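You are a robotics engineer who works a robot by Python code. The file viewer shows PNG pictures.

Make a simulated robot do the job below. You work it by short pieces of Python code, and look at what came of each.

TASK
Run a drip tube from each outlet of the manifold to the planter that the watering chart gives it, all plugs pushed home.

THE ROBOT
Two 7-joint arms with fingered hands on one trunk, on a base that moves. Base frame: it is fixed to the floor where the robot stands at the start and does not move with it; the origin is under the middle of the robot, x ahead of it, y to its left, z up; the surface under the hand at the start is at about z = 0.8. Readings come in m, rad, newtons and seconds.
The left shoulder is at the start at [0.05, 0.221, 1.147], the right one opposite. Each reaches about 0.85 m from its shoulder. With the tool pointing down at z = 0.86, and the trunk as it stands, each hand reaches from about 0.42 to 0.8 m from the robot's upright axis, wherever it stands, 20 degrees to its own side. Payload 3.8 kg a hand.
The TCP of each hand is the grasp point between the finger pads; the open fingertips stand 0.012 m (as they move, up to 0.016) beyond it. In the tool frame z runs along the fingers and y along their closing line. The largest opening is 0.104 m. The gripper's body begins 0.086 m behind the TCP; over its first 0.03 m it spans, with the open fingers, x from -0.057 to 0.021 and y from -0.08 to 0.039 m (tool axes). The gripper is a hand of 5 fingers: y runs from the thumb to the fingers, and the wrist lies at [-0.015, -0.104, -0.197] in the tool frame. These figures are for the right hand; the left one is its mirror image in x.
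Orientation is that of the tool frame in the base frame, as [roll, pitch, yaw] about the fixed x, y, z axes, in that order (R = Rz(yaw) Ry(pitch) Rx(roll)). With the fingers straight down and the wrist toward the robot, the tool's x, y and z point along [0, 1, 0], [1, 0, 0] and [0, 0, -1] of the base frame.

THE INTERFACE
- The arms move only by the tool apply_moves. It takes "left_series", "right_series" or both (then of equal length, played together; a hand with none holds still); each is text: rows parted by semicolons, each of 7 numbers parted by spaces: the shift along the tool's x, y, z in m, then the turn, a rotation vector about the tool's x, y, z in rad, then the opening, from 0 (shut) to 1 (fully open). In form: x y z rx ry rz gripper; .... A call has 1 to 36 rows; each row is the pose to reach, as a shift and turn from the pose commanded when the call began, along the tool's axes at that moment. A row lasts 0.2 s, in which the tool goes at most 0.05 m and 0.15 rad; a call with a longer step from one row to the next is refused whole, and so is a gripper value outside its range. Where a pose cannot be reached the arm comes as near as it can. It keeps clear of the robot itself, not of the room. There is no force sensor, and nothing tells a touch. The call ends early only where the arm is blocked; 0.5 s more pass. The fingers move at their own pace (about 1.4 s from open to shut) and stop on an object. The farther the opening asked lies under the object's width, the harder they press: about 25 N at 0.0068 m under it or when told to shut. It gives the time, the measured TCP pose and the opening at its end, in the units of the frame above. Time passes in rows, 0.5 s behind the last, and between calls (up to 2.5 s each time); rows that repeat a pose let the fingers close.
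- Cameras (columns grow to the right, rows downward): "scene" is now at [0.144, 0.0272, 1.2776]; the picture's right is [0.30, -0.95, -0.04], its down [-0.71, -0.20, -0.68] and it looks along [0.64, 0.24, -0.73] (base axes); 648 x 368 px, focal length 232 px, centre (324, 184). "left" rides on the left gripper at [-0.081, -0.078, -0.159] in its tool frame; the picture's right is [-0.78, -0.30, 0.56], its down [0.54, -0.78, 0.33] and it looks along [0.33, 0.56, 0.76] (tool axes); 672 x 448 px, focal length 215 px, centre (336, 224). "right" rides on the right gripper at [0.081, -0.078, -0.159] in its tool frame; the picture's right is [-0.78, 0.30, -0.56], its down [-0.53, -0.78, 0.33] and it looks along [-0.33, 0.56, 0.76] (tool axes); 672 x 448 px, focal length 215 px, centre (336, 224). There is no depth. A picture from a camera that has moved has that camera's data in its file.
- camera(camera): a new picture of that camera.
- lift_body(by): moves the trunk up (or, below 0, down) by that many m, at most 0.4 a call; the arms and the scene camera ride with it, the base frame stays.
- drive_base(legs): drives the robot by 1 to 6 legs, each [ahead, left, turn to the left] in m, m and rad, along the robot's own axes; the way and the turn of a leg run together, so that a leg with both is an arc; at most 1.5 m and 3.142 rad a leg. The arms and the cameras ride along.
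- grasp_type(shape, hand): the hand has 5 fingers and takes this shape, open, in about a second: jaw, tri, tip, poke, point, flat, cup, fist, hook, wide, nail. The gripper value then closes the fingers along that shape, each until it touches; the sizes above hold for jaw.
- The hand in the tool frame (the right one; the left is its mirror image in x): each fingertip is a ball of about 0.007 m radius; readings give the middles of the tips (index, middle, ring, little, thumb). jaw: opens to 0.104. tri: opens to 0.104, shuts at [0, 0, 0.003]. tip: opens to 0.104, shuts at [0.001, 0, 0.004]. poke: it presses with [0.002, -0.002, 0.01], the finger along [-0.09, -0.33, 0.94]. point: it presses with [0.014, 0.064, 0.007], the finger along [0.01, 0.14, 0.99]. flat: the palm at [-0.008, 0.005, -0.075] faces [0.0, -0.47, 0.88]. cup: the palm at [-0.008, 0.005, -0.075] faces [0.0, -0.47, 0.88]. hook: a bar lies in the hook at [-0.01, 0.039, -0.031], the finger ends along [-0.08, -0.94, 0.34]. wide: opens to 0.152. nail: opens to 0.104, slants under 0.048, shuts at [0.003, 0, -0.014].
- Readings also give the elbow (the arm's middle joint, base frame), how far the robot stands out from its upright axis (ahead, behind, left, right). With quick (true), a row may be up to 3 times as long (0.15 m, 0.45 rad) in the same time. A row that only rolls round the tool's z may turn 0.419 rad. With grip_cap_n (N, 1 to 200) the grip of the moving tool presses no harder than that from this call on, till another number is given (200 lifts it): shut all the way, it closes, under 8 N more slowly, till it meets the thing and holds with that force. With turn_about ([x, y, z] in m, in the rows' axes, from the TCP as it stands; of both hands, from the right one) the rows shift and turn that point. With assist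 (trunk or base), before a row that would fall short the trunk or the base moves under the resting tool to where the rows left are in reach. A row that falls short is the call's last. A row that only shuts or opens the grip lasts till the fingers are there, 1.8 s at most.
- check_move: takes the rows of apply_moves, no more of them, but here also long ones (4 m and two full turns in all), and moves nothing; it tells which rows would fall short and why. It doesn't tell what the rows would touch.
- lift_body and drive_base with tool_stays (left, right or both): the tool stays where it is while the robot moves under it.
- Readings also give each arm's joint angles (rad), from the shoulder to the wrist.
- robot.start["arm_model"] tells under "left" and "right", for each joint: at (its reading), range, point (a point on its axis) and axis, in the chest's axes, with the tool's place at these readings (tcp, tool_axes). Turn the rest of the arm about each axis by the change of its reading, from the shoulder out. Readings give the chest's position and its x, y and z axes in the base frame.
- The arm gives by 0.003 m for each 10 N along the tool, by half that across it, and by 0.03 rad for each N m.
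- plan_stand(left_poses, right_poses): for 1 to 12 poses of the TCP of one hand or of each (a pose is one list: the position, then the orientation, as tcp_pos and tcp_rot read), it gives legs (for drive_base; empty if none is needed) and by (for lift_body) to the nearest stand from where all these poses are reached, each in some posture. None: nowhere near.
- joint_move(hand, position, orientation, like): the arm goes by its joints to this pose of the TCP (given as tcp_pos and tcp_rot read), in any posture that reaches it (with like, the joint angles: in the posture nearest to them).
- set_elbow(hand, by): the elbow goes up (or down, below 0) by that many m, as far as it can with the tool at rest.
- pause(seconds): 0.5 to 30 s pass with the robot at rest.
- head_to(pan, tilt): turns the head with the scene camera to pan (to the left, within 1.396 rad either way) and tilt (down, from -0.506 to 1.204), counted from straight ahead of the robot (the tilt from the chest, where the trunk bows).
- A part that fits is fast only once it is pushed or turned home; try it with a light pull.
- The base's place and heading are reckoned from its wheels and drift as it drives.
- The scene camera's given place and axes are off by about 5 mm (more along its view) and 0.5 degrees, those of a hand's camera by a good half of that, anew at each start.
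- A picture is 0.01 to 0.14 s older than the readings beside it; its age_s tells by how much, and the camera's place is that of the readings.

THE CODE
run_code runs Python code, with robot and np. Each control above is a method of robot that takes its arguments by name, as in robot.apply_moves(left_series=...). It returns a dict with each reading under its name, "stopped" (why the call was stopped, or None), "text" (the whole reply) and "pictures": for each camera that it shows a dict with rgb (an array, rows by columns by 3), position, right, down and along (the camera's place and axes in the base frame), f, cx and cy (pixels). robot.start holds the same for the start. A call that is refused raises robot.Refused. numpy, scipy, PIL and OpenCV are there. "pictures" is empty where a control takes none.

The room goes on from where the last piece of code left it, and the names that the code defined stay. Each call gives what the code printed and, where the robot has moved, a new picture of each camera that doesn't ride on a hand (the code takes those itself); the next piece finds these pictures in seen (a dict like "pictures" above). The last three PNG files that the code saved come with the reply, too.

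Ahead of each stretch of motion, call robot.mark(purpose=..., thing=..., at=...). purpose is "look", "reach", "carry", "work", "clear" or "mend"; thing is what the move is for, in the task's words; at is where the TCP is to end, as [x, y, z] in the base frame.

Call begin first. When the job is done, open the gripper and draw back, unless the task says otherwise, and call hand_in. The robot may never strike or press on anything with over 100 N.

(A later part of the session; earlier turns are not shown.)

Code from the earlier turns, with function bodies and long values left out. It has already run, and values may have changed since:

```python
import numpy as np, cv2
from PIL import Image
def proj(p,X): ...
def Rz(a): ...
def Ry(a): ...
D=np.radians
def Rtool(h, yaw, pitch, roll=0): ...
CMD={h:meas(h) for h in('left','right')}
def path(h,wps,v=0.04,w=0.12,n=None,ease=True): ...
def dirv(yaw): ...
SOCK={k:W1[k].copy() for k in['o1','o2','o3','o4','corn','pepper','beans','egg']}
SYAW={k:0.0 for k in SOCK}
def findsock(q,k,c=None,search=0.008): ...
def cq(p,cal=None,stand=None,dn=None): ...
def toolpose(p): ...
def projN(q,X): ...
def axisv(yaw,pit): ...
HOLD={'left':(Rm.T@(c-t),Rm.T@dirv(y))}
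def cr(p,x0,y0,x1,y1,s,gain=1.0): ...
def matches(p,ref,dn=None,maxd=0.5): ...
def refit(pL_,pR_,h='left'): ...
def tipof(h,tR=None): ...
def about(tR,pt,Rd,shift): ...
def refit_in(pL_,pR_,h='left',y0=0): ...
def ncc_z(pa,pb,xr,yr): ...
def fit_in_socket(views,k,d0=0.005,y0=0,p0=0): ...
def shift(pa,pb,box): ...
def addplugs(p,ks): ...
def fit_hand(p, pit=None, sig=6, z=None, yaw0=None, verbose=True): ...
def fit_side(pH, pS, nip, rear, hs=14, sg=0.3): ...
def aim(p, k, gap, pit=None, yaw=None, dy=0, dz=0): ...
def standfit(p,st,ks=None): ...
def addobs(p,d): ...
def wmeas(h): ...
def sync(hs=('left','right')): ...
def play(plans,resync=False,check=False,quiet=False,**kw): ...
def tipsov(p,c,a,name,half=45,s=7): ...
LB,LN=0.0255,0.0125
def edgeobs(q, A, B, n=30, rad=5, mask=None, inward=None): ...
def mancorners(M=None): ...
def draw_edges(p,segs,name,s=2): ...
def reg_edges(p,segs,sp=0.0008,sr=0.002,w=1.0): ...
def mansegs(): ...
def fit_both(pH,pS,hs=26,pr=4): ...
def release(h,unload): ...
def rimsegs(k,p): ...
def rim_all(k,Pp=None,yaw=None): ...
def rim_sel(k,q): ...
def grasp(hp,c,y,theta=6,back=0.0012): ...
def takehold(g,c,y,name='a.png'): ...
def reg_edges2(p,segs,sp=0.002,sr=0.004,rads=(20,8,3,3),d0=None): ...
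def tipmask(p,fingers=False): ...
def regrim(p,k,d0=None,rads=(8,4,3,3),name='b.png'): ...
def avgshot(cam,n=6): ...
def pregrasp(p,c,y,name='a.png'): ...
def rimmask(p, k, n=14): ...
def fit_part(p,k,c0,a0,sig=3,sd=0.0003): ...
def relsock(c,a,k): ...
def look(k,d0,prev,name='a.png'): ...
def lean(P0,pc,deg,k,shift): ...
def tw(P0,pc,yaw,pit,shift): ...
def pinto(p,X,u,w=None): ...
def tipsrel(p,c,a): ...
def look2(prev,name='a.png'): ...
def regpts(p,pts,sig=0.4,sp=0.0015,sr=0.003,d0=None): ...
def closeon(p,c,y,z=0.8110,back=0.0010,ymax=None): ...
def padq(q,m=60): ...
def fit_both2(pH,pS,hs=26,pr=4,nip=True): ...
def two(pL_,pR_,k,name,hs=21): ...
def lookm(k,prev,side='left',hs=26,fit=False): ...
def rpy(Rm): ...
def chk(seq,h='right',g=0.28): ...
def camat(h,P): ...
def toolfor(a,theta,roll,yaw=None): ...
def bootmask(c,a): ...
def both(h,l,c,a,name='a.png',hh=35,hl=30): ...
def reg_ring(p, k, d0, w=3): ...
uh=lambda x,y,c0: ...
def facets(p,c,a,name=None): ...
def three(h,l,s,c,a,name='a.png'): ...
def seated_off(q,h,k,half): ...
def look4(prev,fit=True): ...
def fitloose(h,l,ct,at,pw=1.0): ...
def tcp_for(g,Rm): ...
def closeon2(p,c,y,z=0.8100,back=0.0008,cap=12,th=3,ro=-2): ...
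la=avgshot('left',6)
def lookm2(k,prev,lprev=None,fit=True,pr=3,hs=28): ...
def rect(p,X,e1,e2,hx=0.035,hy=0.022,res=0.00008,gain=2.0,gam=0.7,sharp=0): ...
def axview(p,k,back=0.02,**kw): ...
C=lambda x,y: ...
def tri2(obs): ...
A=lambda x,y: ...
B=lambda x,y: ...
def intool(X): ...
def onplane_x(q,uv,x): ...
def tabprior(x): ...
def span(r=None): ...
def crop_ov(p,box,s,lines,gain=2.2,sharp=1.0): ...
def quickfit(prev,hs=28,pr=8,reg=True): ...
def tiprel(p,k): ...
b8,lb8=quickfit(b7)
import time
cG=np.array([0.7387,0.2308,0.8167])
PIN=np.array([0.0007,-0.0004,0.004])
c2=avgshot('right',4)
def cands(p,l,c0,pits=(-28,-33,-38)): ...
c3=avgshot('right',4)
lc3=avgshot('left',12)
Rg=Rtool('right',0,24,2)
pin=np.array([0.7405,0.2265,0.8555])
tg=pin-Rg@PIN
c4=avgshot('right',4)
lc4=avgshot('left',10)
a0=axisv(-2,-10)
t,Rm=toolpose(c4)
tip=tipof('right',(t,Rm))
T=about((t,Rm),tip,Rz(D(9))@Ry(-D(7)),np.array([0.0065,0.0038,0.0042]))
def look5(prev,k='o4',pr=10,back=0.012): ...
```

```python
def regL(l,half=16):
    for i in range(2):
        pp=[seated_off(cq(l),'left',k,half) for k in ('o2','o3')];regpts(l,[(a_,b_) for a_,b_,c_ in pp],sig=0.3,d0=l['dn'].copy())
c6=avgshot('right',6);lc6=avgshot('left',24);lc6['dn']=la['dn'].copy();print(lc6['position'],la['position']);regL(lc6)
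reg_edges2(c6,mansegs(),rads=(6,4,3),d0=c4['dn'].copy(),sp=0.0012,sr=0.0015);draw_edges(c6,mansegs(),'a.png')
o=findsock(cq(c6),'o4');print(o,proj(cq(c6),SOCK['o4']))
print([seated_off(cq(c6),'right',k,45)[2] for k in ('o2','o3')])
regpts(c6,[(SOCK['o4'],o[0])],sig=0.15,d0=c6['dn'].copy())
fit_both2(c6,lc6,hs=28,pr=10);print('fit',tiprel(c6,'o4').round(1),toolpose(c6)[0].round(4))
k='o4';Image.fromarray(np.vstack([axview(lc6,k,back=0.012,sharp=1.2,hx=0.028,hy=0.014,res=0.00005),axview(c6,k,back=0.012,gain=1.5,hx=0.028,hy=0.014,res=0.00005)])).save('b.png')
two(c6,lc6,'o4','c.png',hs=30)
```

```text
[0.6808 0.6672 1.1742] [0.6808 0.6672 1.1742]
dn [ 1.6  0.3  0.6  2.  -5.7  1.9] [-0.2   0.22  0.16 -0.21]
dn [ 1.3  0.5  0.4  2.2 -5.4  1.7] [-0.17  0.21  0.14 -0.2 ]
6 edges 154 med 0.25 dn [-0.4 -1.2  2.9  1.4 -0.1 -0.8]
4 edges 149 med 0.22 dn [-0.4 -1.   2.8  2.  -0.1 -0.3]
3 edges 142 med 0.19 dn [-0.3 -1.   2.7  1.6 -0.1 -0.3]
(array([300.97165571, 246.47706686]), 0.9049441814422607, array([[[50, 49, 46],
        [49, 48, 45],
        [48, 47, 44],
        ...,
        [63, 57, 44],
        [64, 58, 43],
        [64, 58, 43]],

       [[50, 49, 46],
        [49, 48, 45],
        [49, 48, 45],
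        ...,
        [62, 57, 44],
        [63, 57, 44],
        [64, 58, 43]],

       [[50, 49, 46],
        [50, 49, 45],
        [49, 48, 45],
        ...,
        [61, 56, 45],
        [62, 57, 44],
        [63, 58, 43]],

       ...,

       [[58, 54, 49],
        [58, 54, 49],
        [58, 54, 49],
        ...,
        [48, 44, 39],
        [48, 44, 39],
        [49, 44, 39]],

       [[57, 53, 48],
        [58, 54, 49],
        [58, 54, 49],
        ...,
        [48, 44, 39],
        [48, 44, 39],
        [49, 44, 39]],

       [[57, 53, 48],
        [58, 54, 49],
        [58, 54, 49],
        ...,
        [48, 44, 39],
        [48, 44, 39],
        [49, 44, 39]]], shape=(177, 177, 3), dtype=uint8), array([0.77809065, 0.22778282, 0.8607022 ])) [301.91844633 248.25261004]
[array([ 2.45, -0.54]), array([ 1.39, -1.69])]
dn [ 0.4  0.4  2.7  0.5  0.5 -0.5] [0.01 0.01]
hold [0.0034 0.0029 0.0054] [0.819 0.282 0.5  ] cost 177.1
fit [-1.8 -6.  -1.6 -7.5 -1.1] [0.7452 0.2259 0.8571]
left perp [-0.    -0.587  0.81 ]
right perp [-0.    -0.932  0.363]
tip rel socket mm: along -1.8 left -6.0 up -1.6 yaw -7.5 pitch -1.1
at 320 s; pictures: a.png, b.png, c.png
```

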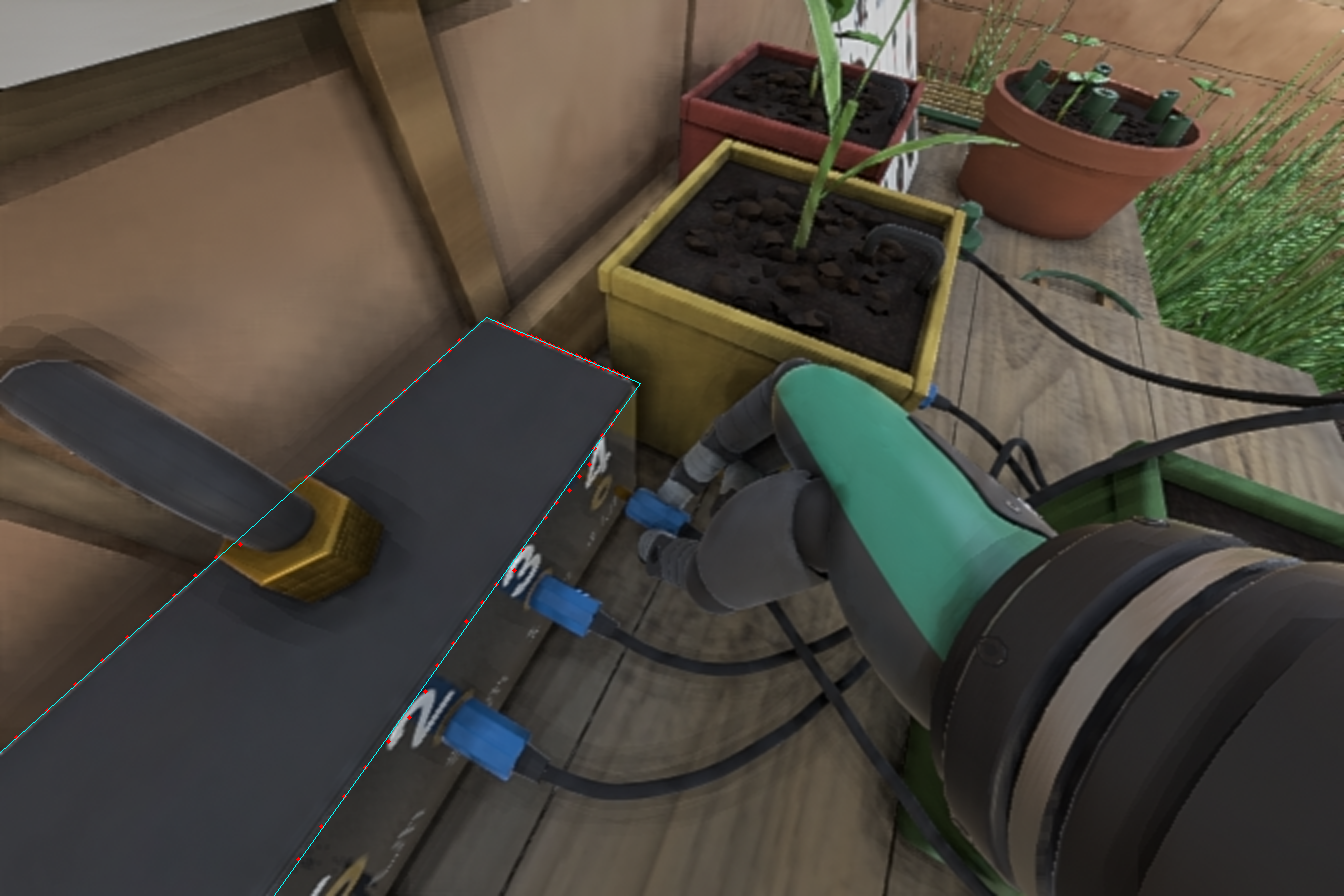

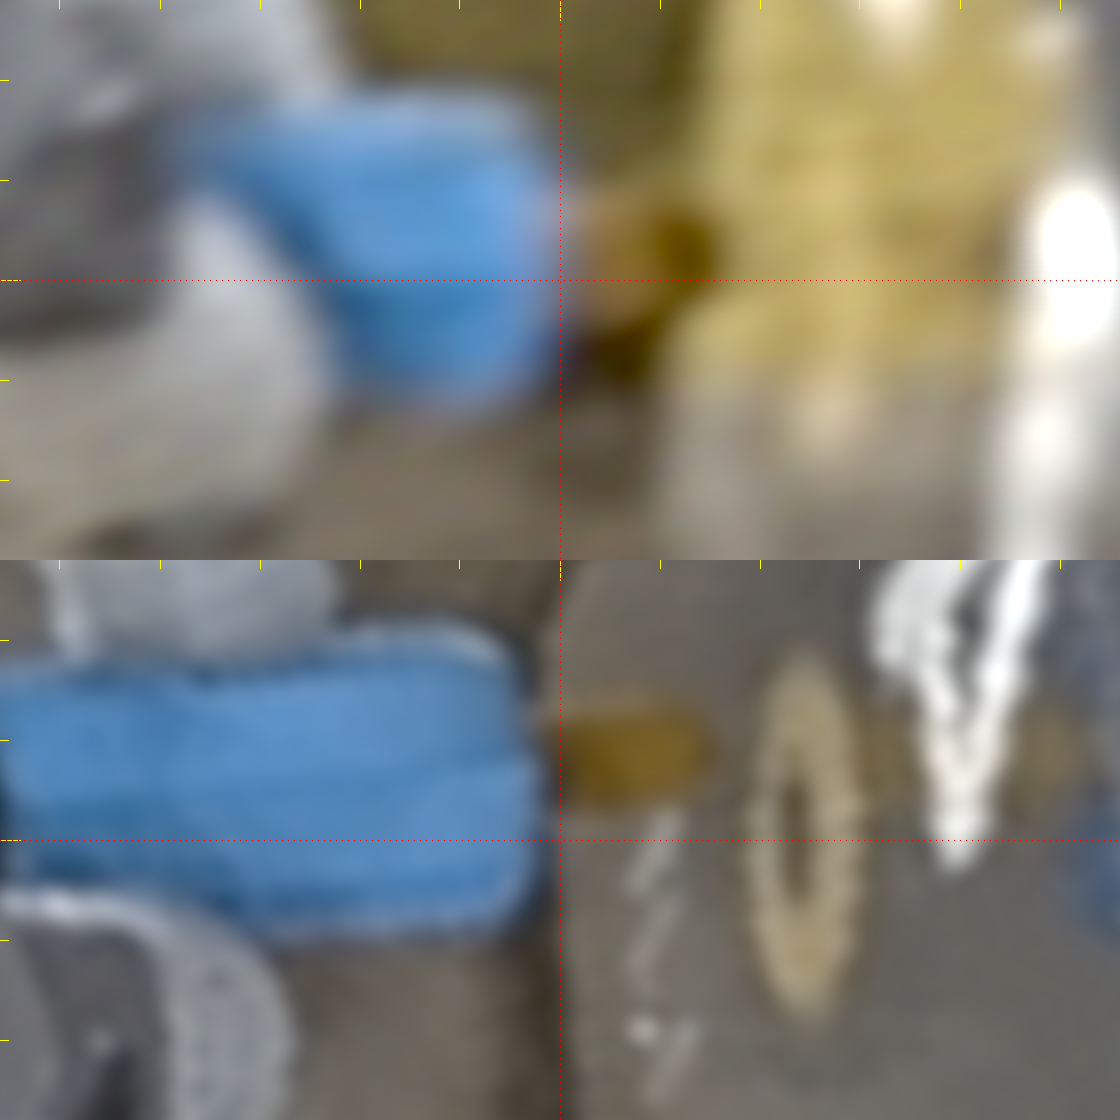

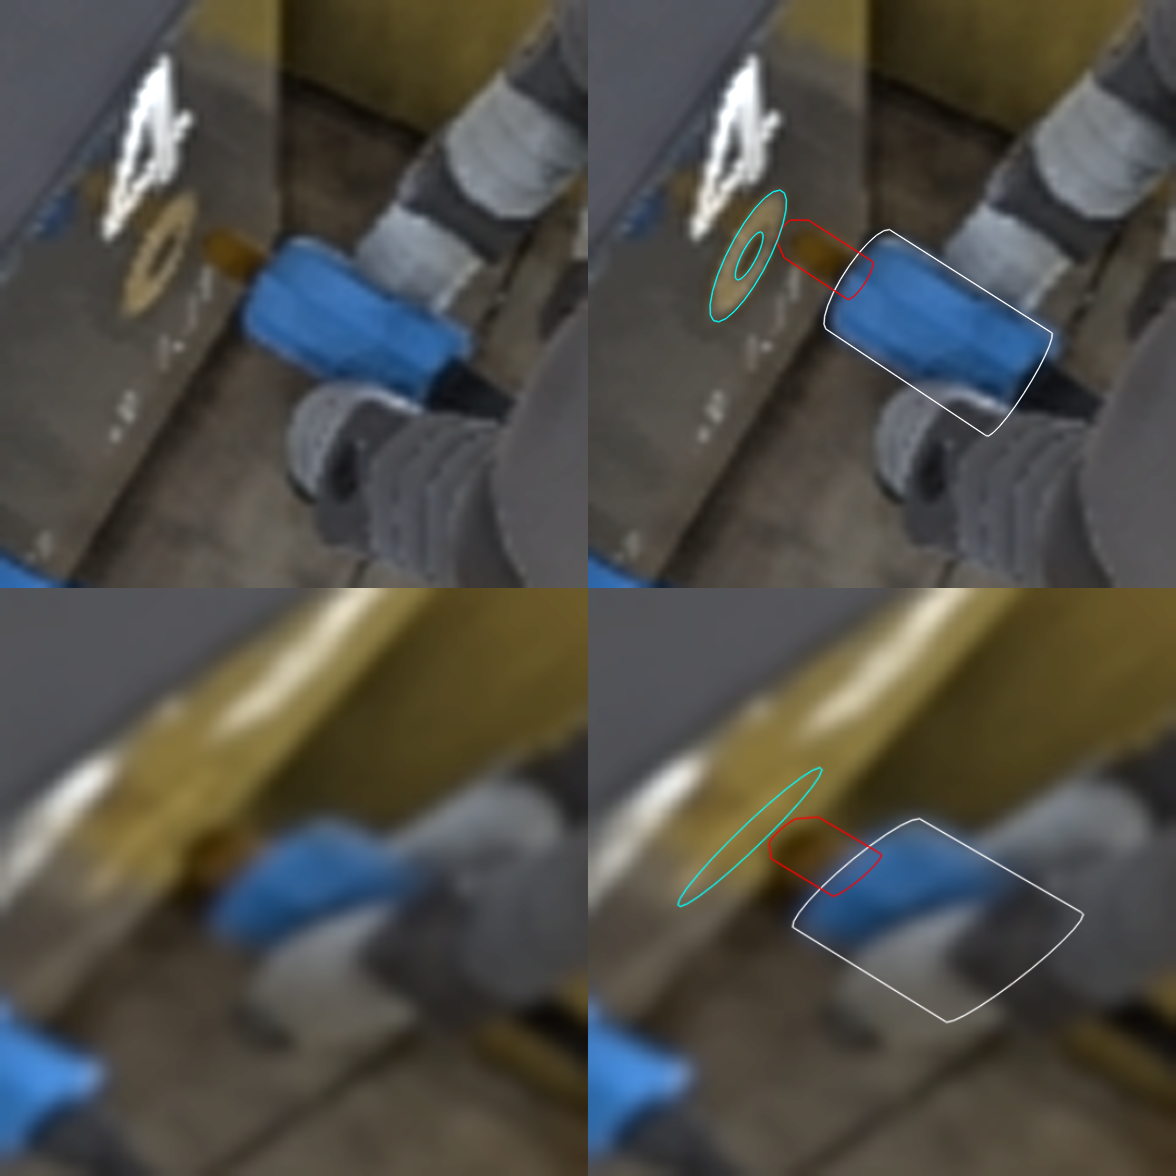

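```python
t,Rm=CMD['right'];d=np.array([0.0022,0.0053,0.0015])
play({'right':[(t+d*[0.4,0.7,0.7],Rm,0.0),(t+d,Rm,0.0)]},check=True)
time.sleep(3.5)
def look6(prev,lprev,k='o4',pr=10,back=0.012,ring_=True,fit=True):
    p=avgshot('right',2);p=avgshot('right',5);l=avgshot('left',16);p['dn']=prev['dn'].copy();l['dn']=lprev['dn'].copy();regL(l)
    o=findsock(cq(p),k) if ring_ else None
    if o is not None and o[1]>0.85:regpts(p,[(SOCK[k],o[0])],sig=0.15,d0=p['dn'].copy())
    else:print('ring not used',None if o is None else o[1])
    if fit:fit_both2(p,l,hs=28,pr=pr)
    print('fit',tiprel(p,k).round(1),'span',round(span(),4),'tcp',toolpose(p)[0].round(4))
    Image.fromarray(np.hstack([cr(x,290,228,360,288,10,1.7) for x in (prev,p)])).save('c.png')
    Image.fromarray(np.vstack([axview(l,k,back=back,sharp=1.2,hx=0.028,hy=0.014,res=0.00005),axview(p,k,back=back,gain=1.5,hx=0.028,hy=0.014,res=0.00005)])).save('b.png');return p,l
c7,lc7=look6(c6,lc6)
```

```text
right 2 rows; err mm [-0.8 -1.1  0.2] deg [ 0.06  0.32 -0.09]
right t 323.1 stopped None pos [0.7486 0.2347 0.8604] gap 0.013 elbow [0.4264, 0.0946, 1.1825] q [1.932, 0.532, -2.196, 1.588, -2.164, 1.333, -0.274]
   tips [[0.0011, 0.012, 0.0047], [-0.0078, -0.0045, -0.0517], [-0.0251, -0.0061, -0.0599], [-0.0361, -0.0069, -0.0659], [0.0002, -0.0125, 0.0019]] chest [0.1255, 0.4412, 1.149] base [0.1126, 0.4406, 0.006]
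dn [ 0.9  0.8  0.3  2.4 -5.   1.6] [-0.15  0.21  0.13 -0.19]
dn [ 0.6  1.1  0.2  2.6 -4.6  1.4] [-0.14  0.2   0.12 -0.18]
ring not used 0.7766543030738831
hold [0.0044 0.0004 0.0035] [0.882 0.17  0.439] cost 189.2
fit [-0.1  3.9  4.4 -1.   4. ] span 0.0245 tcp [0.7473 0.2306 0.8586]
left perp [-0.    -0.586  0.81 ]
right perp [-0.    -0.926  0.378]
at 326 s; pictures: scene, c.png, b.png
```

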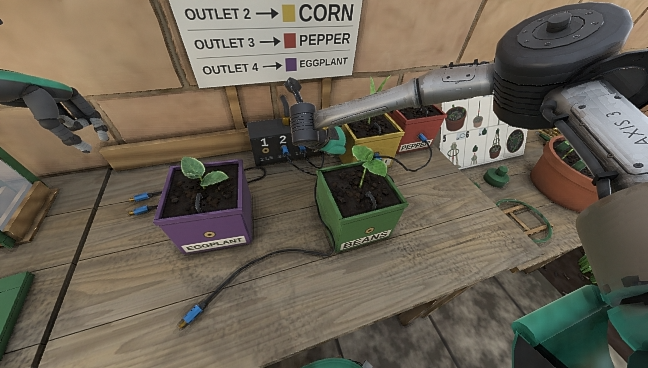

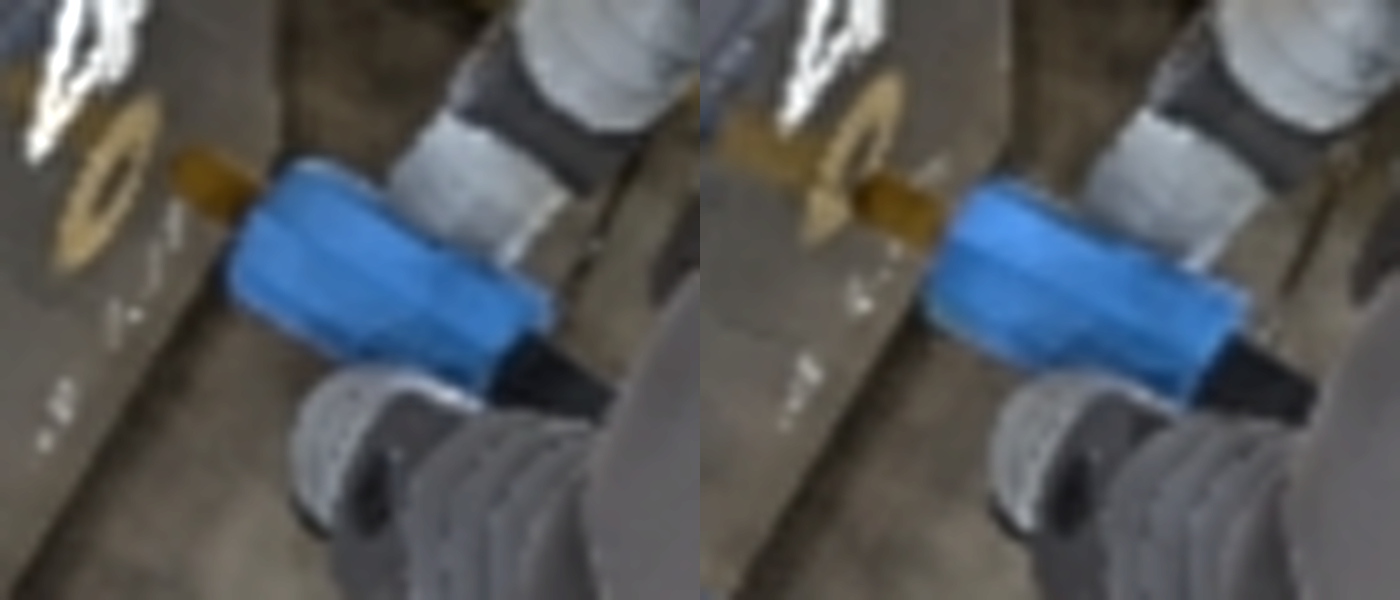

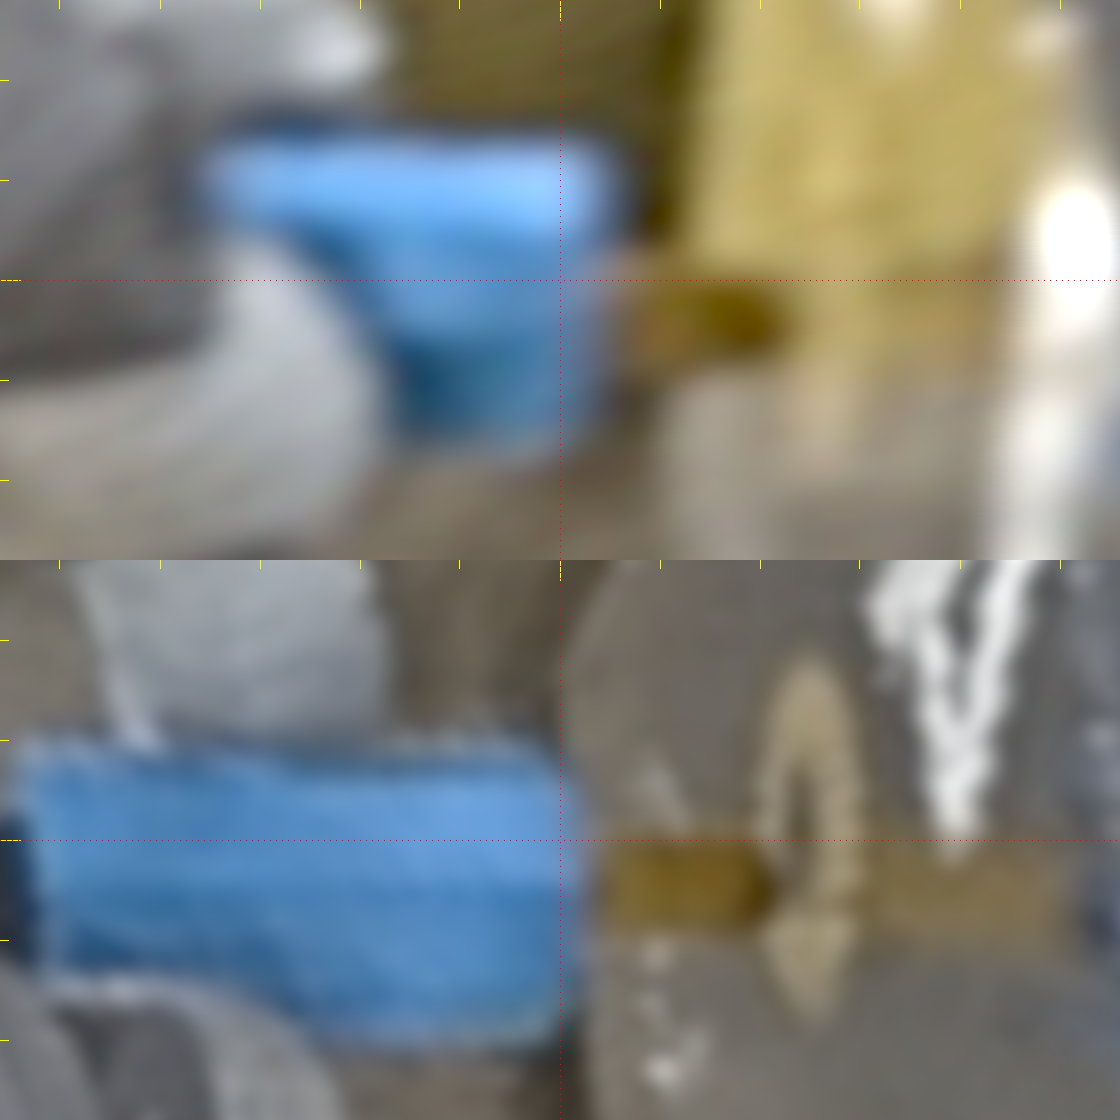

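```python
def axraw(p,k,xs,ys):
    q=cq(p);a=dirv(SYAW[k]);X=SOCK[k];v=X-q['position'];e2=np.cross(a,v);e2/=np.linalg.norm(e2);e2*=np.sign(e2[2]) if abs(e2[2])>0.05 else -np.sign(e2@dirv(SYAW[k]+90))
    U,V=np.meshgrid(xs/1000,ys/1000);uv=projN(q,(X+U[...,None]*a+V[...,None]*e2).reshape(-1,3)).reshape(U.shape+(2,))-0.5
    return cv2.remap(q['rgb'].astype('f4'),uv[...,0].astype('f4'),uv[...,1].astype('f4'),cv2.INTER_CUBIC),e2
def nipc(p,k,x0,x1):
    ys=np.arange(-14,14,0.1);im,e2=axraw(p,k,np.arange(x0,x1,0.2),ys);m=im.mean(1);b=(m[:,0]-m[:,2])/(m[:,0]+m[:,2]+10);b=np.clip((b-np.median(b))/(b.max()-np.median(b))-0.4,0,1);return (b@ys)/b.sum()
def bluec_(p,k,x0,x1):
    ys=np.arange(-16,16,0.1);im,e2=axraw(p,k,np.arange(x0,x1,0.2),ys);m=im.mean(1);b=(m[:,2]-m[:,0])/(m[:,0]+m[:,2]+10);b=np.clip(b/(0.5*b.max()),0,1);b=np.clip(b*2-0.6,0,1);return (b@ys)/b.sum()
ref=(nipc(c7,'o4',-8,-3),bluec_(lc7,'o4',-16,-12));print('ref',ref,'seated L',bluec_(lc7,'o3',-16,-8),bluec_(lc7,'o2',-16,-8))
p=avgshot('right',2);l=avgshot('left',3);p['dn']=c7['dn'].copy();l['dn']=lc7['dn'].copy()
now=(nipc(p,'o4',-8,-3),bluec_(l,'o4',-16,-12));print('now',now)
ur=-2.2+(now[0]-ref[0]);ul=-1.2+(now[1]-ref[1])*1.5
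yz=np.linalg.solve([[-0.926,0.378],[-0.586,0.81]],[ur,ul]);print('y,z off',yz)
if abs(yz[0]-2.4)<2.5 and abs(yz[1])<2.5:
    t,Rm=CMD['right'];d=-np.r_[0,yz]/1000
    robot.mark(purpose='work',thing='drip tube plug into outlet 4',at=(t+[0.013,0,0]).tolist())
    play({'right':[(t+d+[-0.0005,0,0],Rm,0.0),(t+d+[0.0,0,0],Rm,0.0),(t+d+[0.002,0,0],Rm,0.0),(t+d+[0.0045,0,0],Rm,0.0)]})
c8,lc8=look6(c7,lc7,ring_=False,fit=False)
```

```text
ref (np.float64(-2.1057523889364504), np.float64(-0.398467416972858)) seated L -0.2879159059661219 -0.10974993898158013
now (np.float64(-3.987359912200629), np.float64(-1.7976337498354646))
y,z off [ 3.89587928 -1.25402993]
right 4 rows; err mm [-0.3 -1.   0.7] deg [ 0.06  0.32 -0.09]
right t 330.3 stopped None pos [0.7536 0.2309 0.8622] gap 0.014 elbow [0.4304, 0.0952, 1.1828] q [1.929, 0.536, -2.194, 1.571, -2.164, 1.323, -0.29]
   tips [[0.0012, 0.0127, 0.0046], [-0.0078, -0.0045, -0.0517], [-0.0251, -0.0061, -0.0599], [-0.0361, -0.0069, -0.0659], [0.001, -0.0138, 0.003]] chest [0.1264, 0.4413, 1.1477] base [0.1126, 0.4406, 0.006]
dn [ 0.3  1.3  0.2  2.7 -4.4  1.8] [-0.2   0.04  0.18 -0.03]
dn [ 0.   1.5  0.1  3.  -4.2  2. ] [-0.18  0.04  0.17 -0.03]
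ring not used None
fit [ 3.6 -1.1  5.7 -1.   3.9] span 0.0265 tcp [0.7509 0.2256 0.8599]
left perp [-0.    -0.586  0.811]
right perp [-0.    -0.935  0.354]
at 330 s; pictures: scene, c.png, b.png
```

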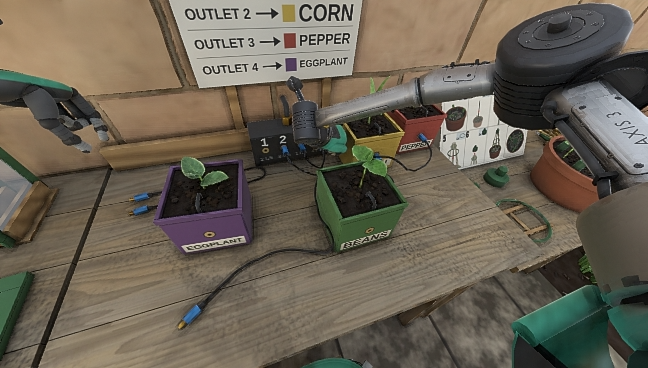

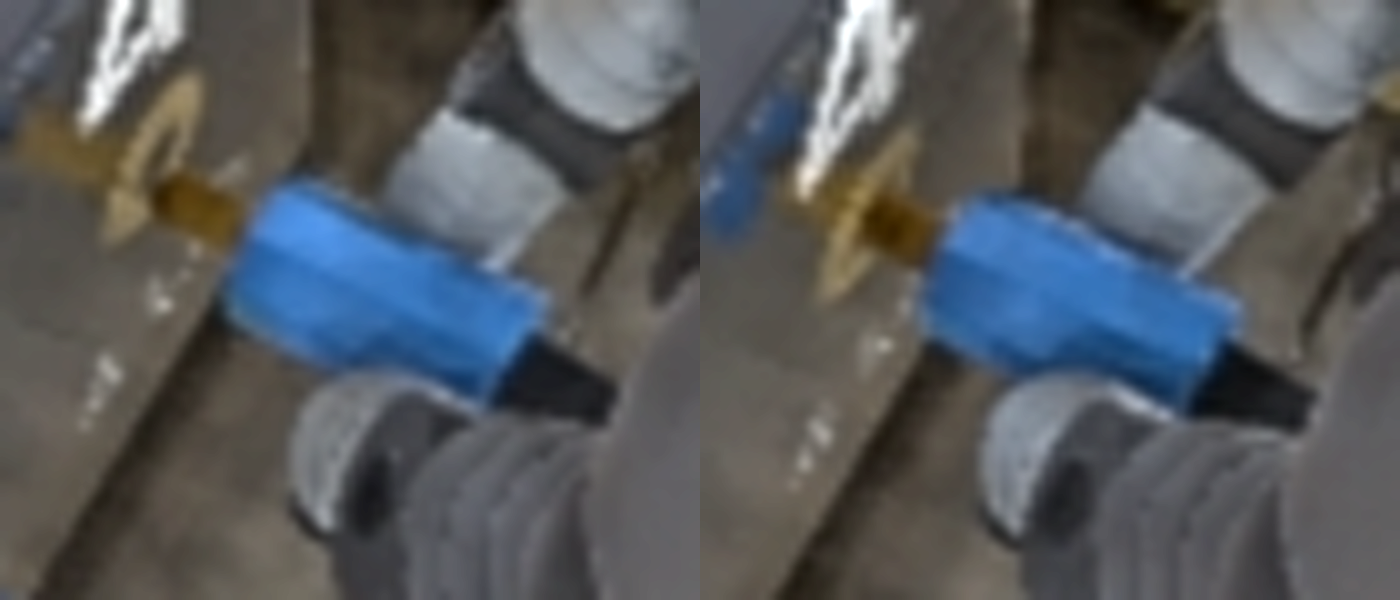

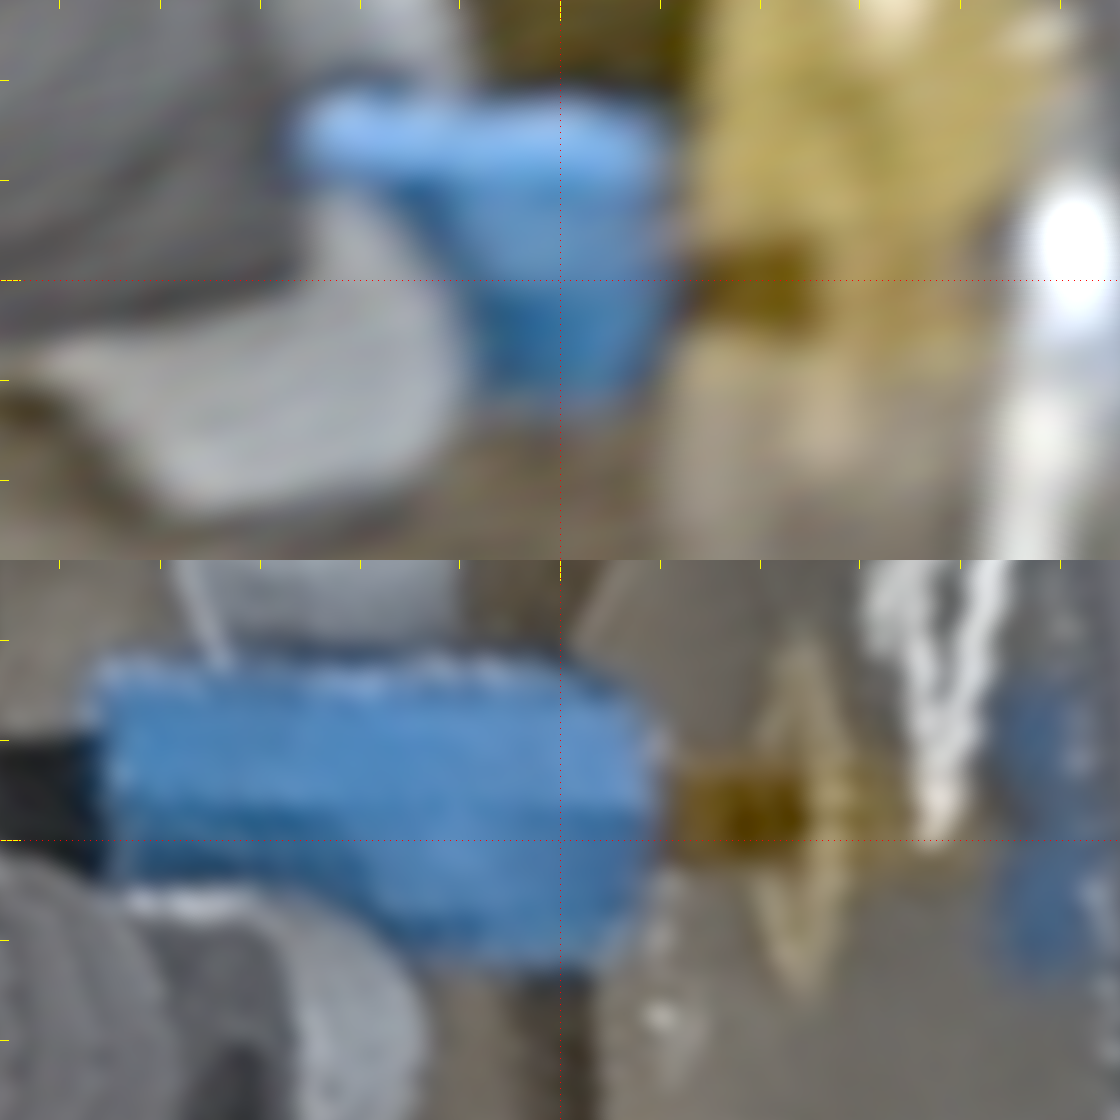

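```python
t,Rm=CMD['right']
t1=t+[0.0033,0,-0.0010]
play({'right':[(t+[0.0017,0,-0.0007],Rm,0.0),(t1,Rm,0.0)]},quiet=True)
m1=avgshot('right',1);m1['dn']=c8['dn'].copy()
play({'right':[(t1+[0.0003,0.0003,0],Rm,0.0),(t1+[0.001,0.0006,0],Rm,0.0),(t1+[0.004,0.0008,0],Rm,0.0),(t1+[0.007,0.0008,0],Rm,0.0),(t1+[0.0095,0.0008,0],Rm,0.0)]},grip_cap_n=16)
c9,lc9=look6(c8,lc8,ring_=False,fit=False)
Image.fromarray(np.hstack([cr(x,290,228,360,288,8,1.7) for x in (c8,m1,c9)])).save('c.png')
```

```text
right 2 rows; err mm [-1.3 -1.4 -0.5] deg [ 0.06  0.32 -0.09]
right 5 rows; err mm [-5.  -4.8 -1.2] deg [ 0.01  0.32 -0.58]
right t 332.7 stopped None pos [0.7617 0.2279 0.8593] gap 0.0112 elbow [0.4294, 0.0989, 1.1751] q [1.913, 0.515, -2.189, 1.518, -2.154, 1.311, -0.309]
   tips [[0.0057, 0.0098, 0.0026], [-0.0083, -0.0017, -0.0583], [-0.025, -0.0044, -0.0662], [-0.0369, -0.0054, -0.0709], [-0.0026, -0.0096, 0.0007]] chest [0.1242, 0.44, 1.1492] base [0.1125, 0.4406, 0.006]
dn [-0.6  1.3  0.2  3.4 -4.5  1.9] [-0.21  0.01  0.17 -0.01]
dn [-0.8  1.5  0.1  3.6 -4.3  2. ] [-0.15  0.04  0.14 -0.04]
ring not used None
fit [12.6 -0.8  4.4 -1.4  3.8] span 0.0194 tcp [0.76   0.2261 0.8587]
left perp [-0.    -0.584  0.812]
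right perp [-0.    -0.933  0.36 ]
at 333 s; pictures: scene, b.png, c.png
```

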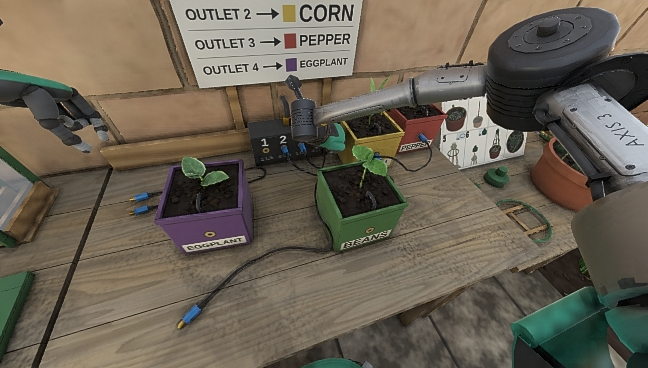

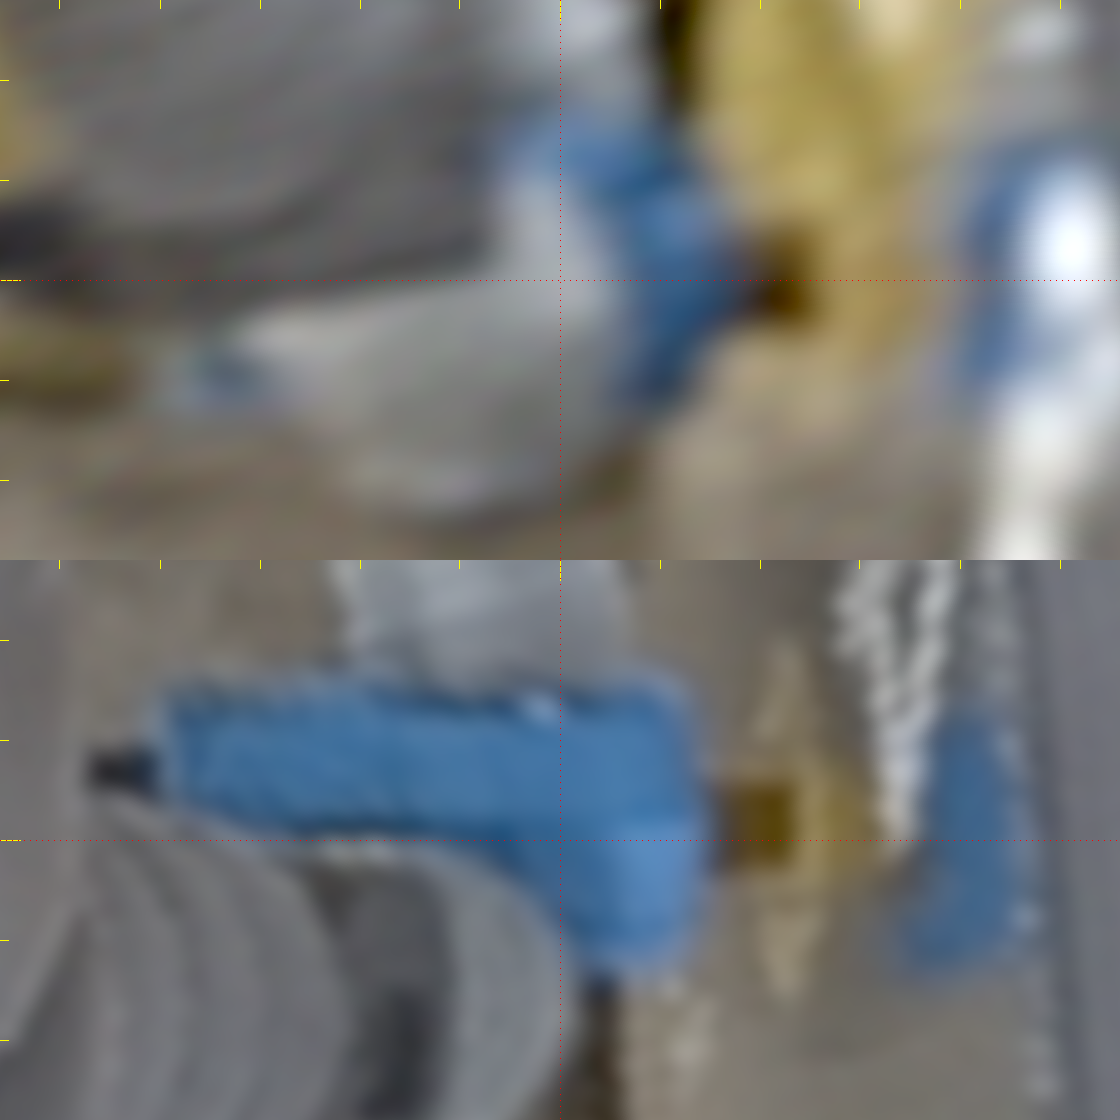

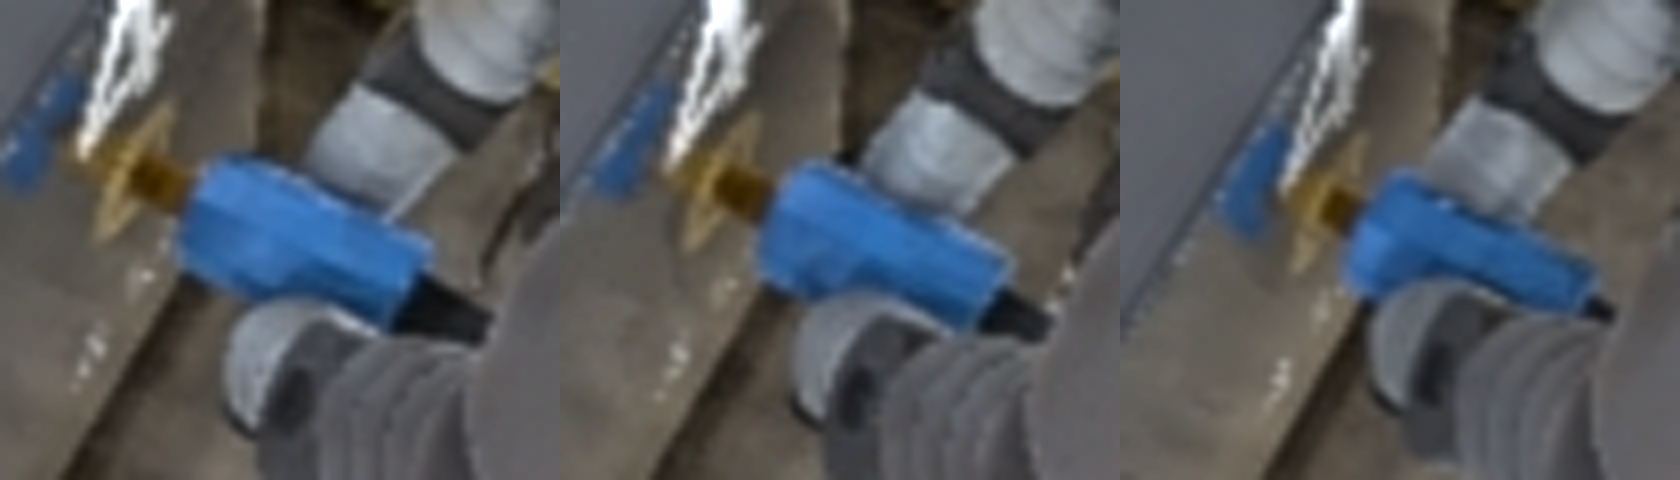

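```python
t,Rm=CMD['right'];t2=t+[-0.0042,-0.002,0]
play({'right':[(t2,Rm,0.1),(t2,Rm,0.22)]})
time.sleep(3)
c10,lc10=look6(c9,lc9,ring_=False,fit=False)
```

```text
right 2 rows; err mm [-2.3 -0.8 -1.7] deg [ 0.02  0.26 -0.  ]
right t 334.5 stopped None pos [0.7602 0.2299 0.8588] gap 0.0243 elbow [0.4311, 0.1005, 1.1762] q [1.915, 0.52, -2.189, 1.532, -2.162, 1.309, -0.305]
   tips [[-0.0001, 0.0194, 0.0038], [-0.0094, -0.0024, -0.0502], [-0.0251, -0.008, -0.0567], [-0.036, -0.0083, -0.0631], [0.0, -0.0191, 0.0032]] chest [0.1257, 0.4413, 1.1465] base [0.1126, 0.4406, 0.006]
dn [-1.1  1.3  0.1  4.  -4.5  1.5] [-0.06  0.03  0.04 -0.04]
dn [-1.2  1.3  0.1  4.1 -4.4  1.5] [-0.04  0.04  0.04 -0.04]
ring not used None
fit [12.4 -1.5  3.1 -1.   4. ] span 0.0385 tcp [0.7598 0.2252 0.8573]
left perp [-0.    -0.585  0.811]
right perp [-0.    -0.934  0.357]
at 334 s; pictures: scene, c.png, b.png
```

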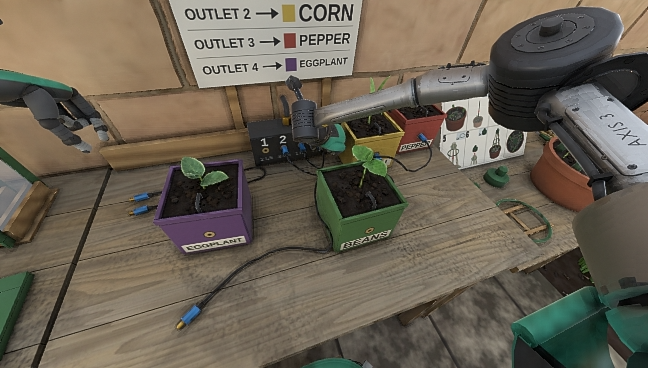

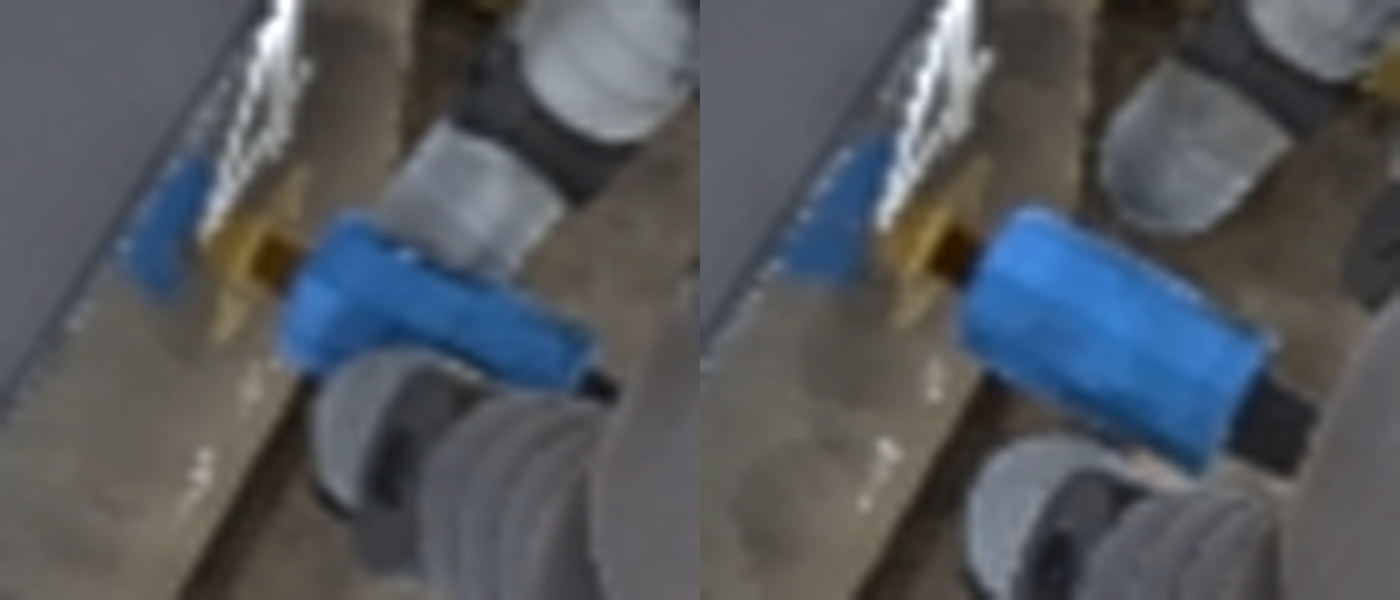

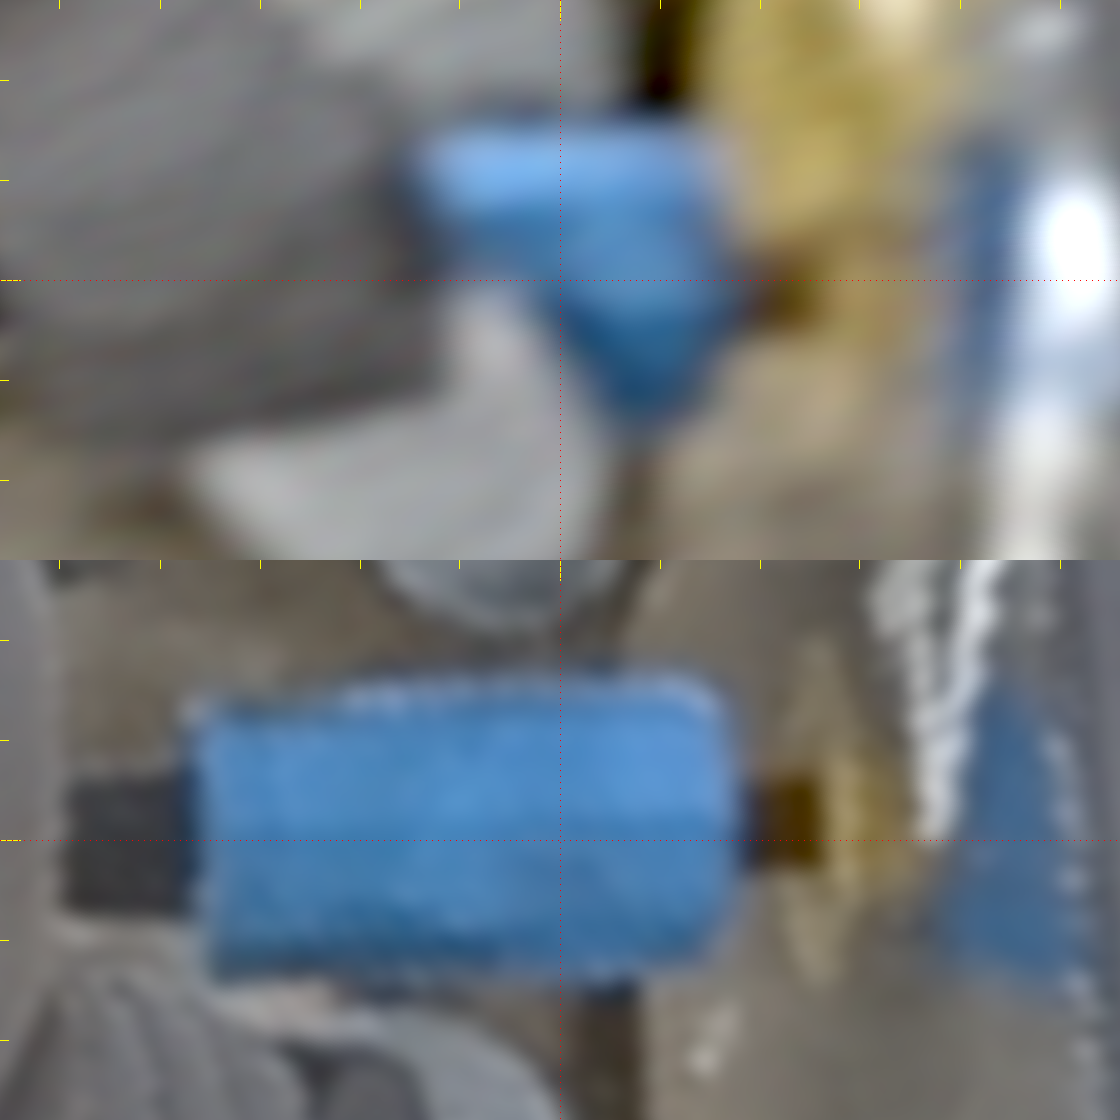

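```python
def ringreg(p,k,da,du):
    q=cq(p);_,e2=axraw(p,k,np.array([0.,1]),np.array([0.,1]));X=SOCK[k]+dirv(SYAW[k])*da/1000+e2*du/1000
    regpts(p,[(SOCK[k],proj(q,X))],sig=0.15,d0=p['dn'].copy())
ringreg(c10,'o4',1.2,0.6);CMD['right']=toolpose(c10);print(CMD['right'][0])
Rg=Rtool('right',2,25,2);tg=np.array([0.7555,0.2268,0.8525])-Rg@PIN
robot.mark(purpose='reach',thing='plug in outlet 4',at=tg.tolist())
play({'right':path('right',[(tg,Rg,0.19)],n=2)},check=True)
time.sleep(3)
c11,lc11=look6(c10,lc10,ring_=False,fit=False);cc=SOCK['o4']-dirv(0)*(0.0043+LB/2);both(c11,lc11,cc,dirv(0))
```

```text
dn [ 1.1  1.3  2.6 -0.3  1.  -0.6] [0.01 0.01]
[0.7586469  0.22564808 0.85685663]
right 2 rows; err mm [-0.8  0.3  3.2] deg [ 0.22 -0.16  0.44]
right t 335.4 stopped None pos [0.7554 0.2316 0.859 ] gap 0.0211 elbow [0.4392, 0.1192, 1.1757] q [1.894, 0.454, -2.149, 1.419, -2.018, 1.41, -0.365]
   tips [[0.0002, 0.0117, 0.0019], [-0.0087, -0.0037, -0.0512], [-0.0252, -0.0075, -0.0592], [-0.0364, -0.0085, -0.0648], [0.0008, -0.0122, 0.0006]] chest [0.1259, 0.4413, 1.1465] base [0.1127, 0.4407, 0.006]
dn [-1.4  1.4  0.1  4.2 -4.3  1.6] [-0.12  0.05  0.1  -0.05]
dn [-1.6  1.5  0.   4.3 -4.1  1.7] [-0.1   0.05  0.09 -0.05]
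ring not used None
fit [ 5.  -2.2 -0.1 -7.3 -1.7] span 0.0239 tcp [0.7526 0.2279 0.8572]
left perp [-0.    -0.585  0.811]
right perp [-0.    -0.924  0.382]
in tool [0.0068 0.0016 0.0053] [0.905 0.042 0.423]
at 335 s; pictures: scene, c.png, b.png, a.png
```

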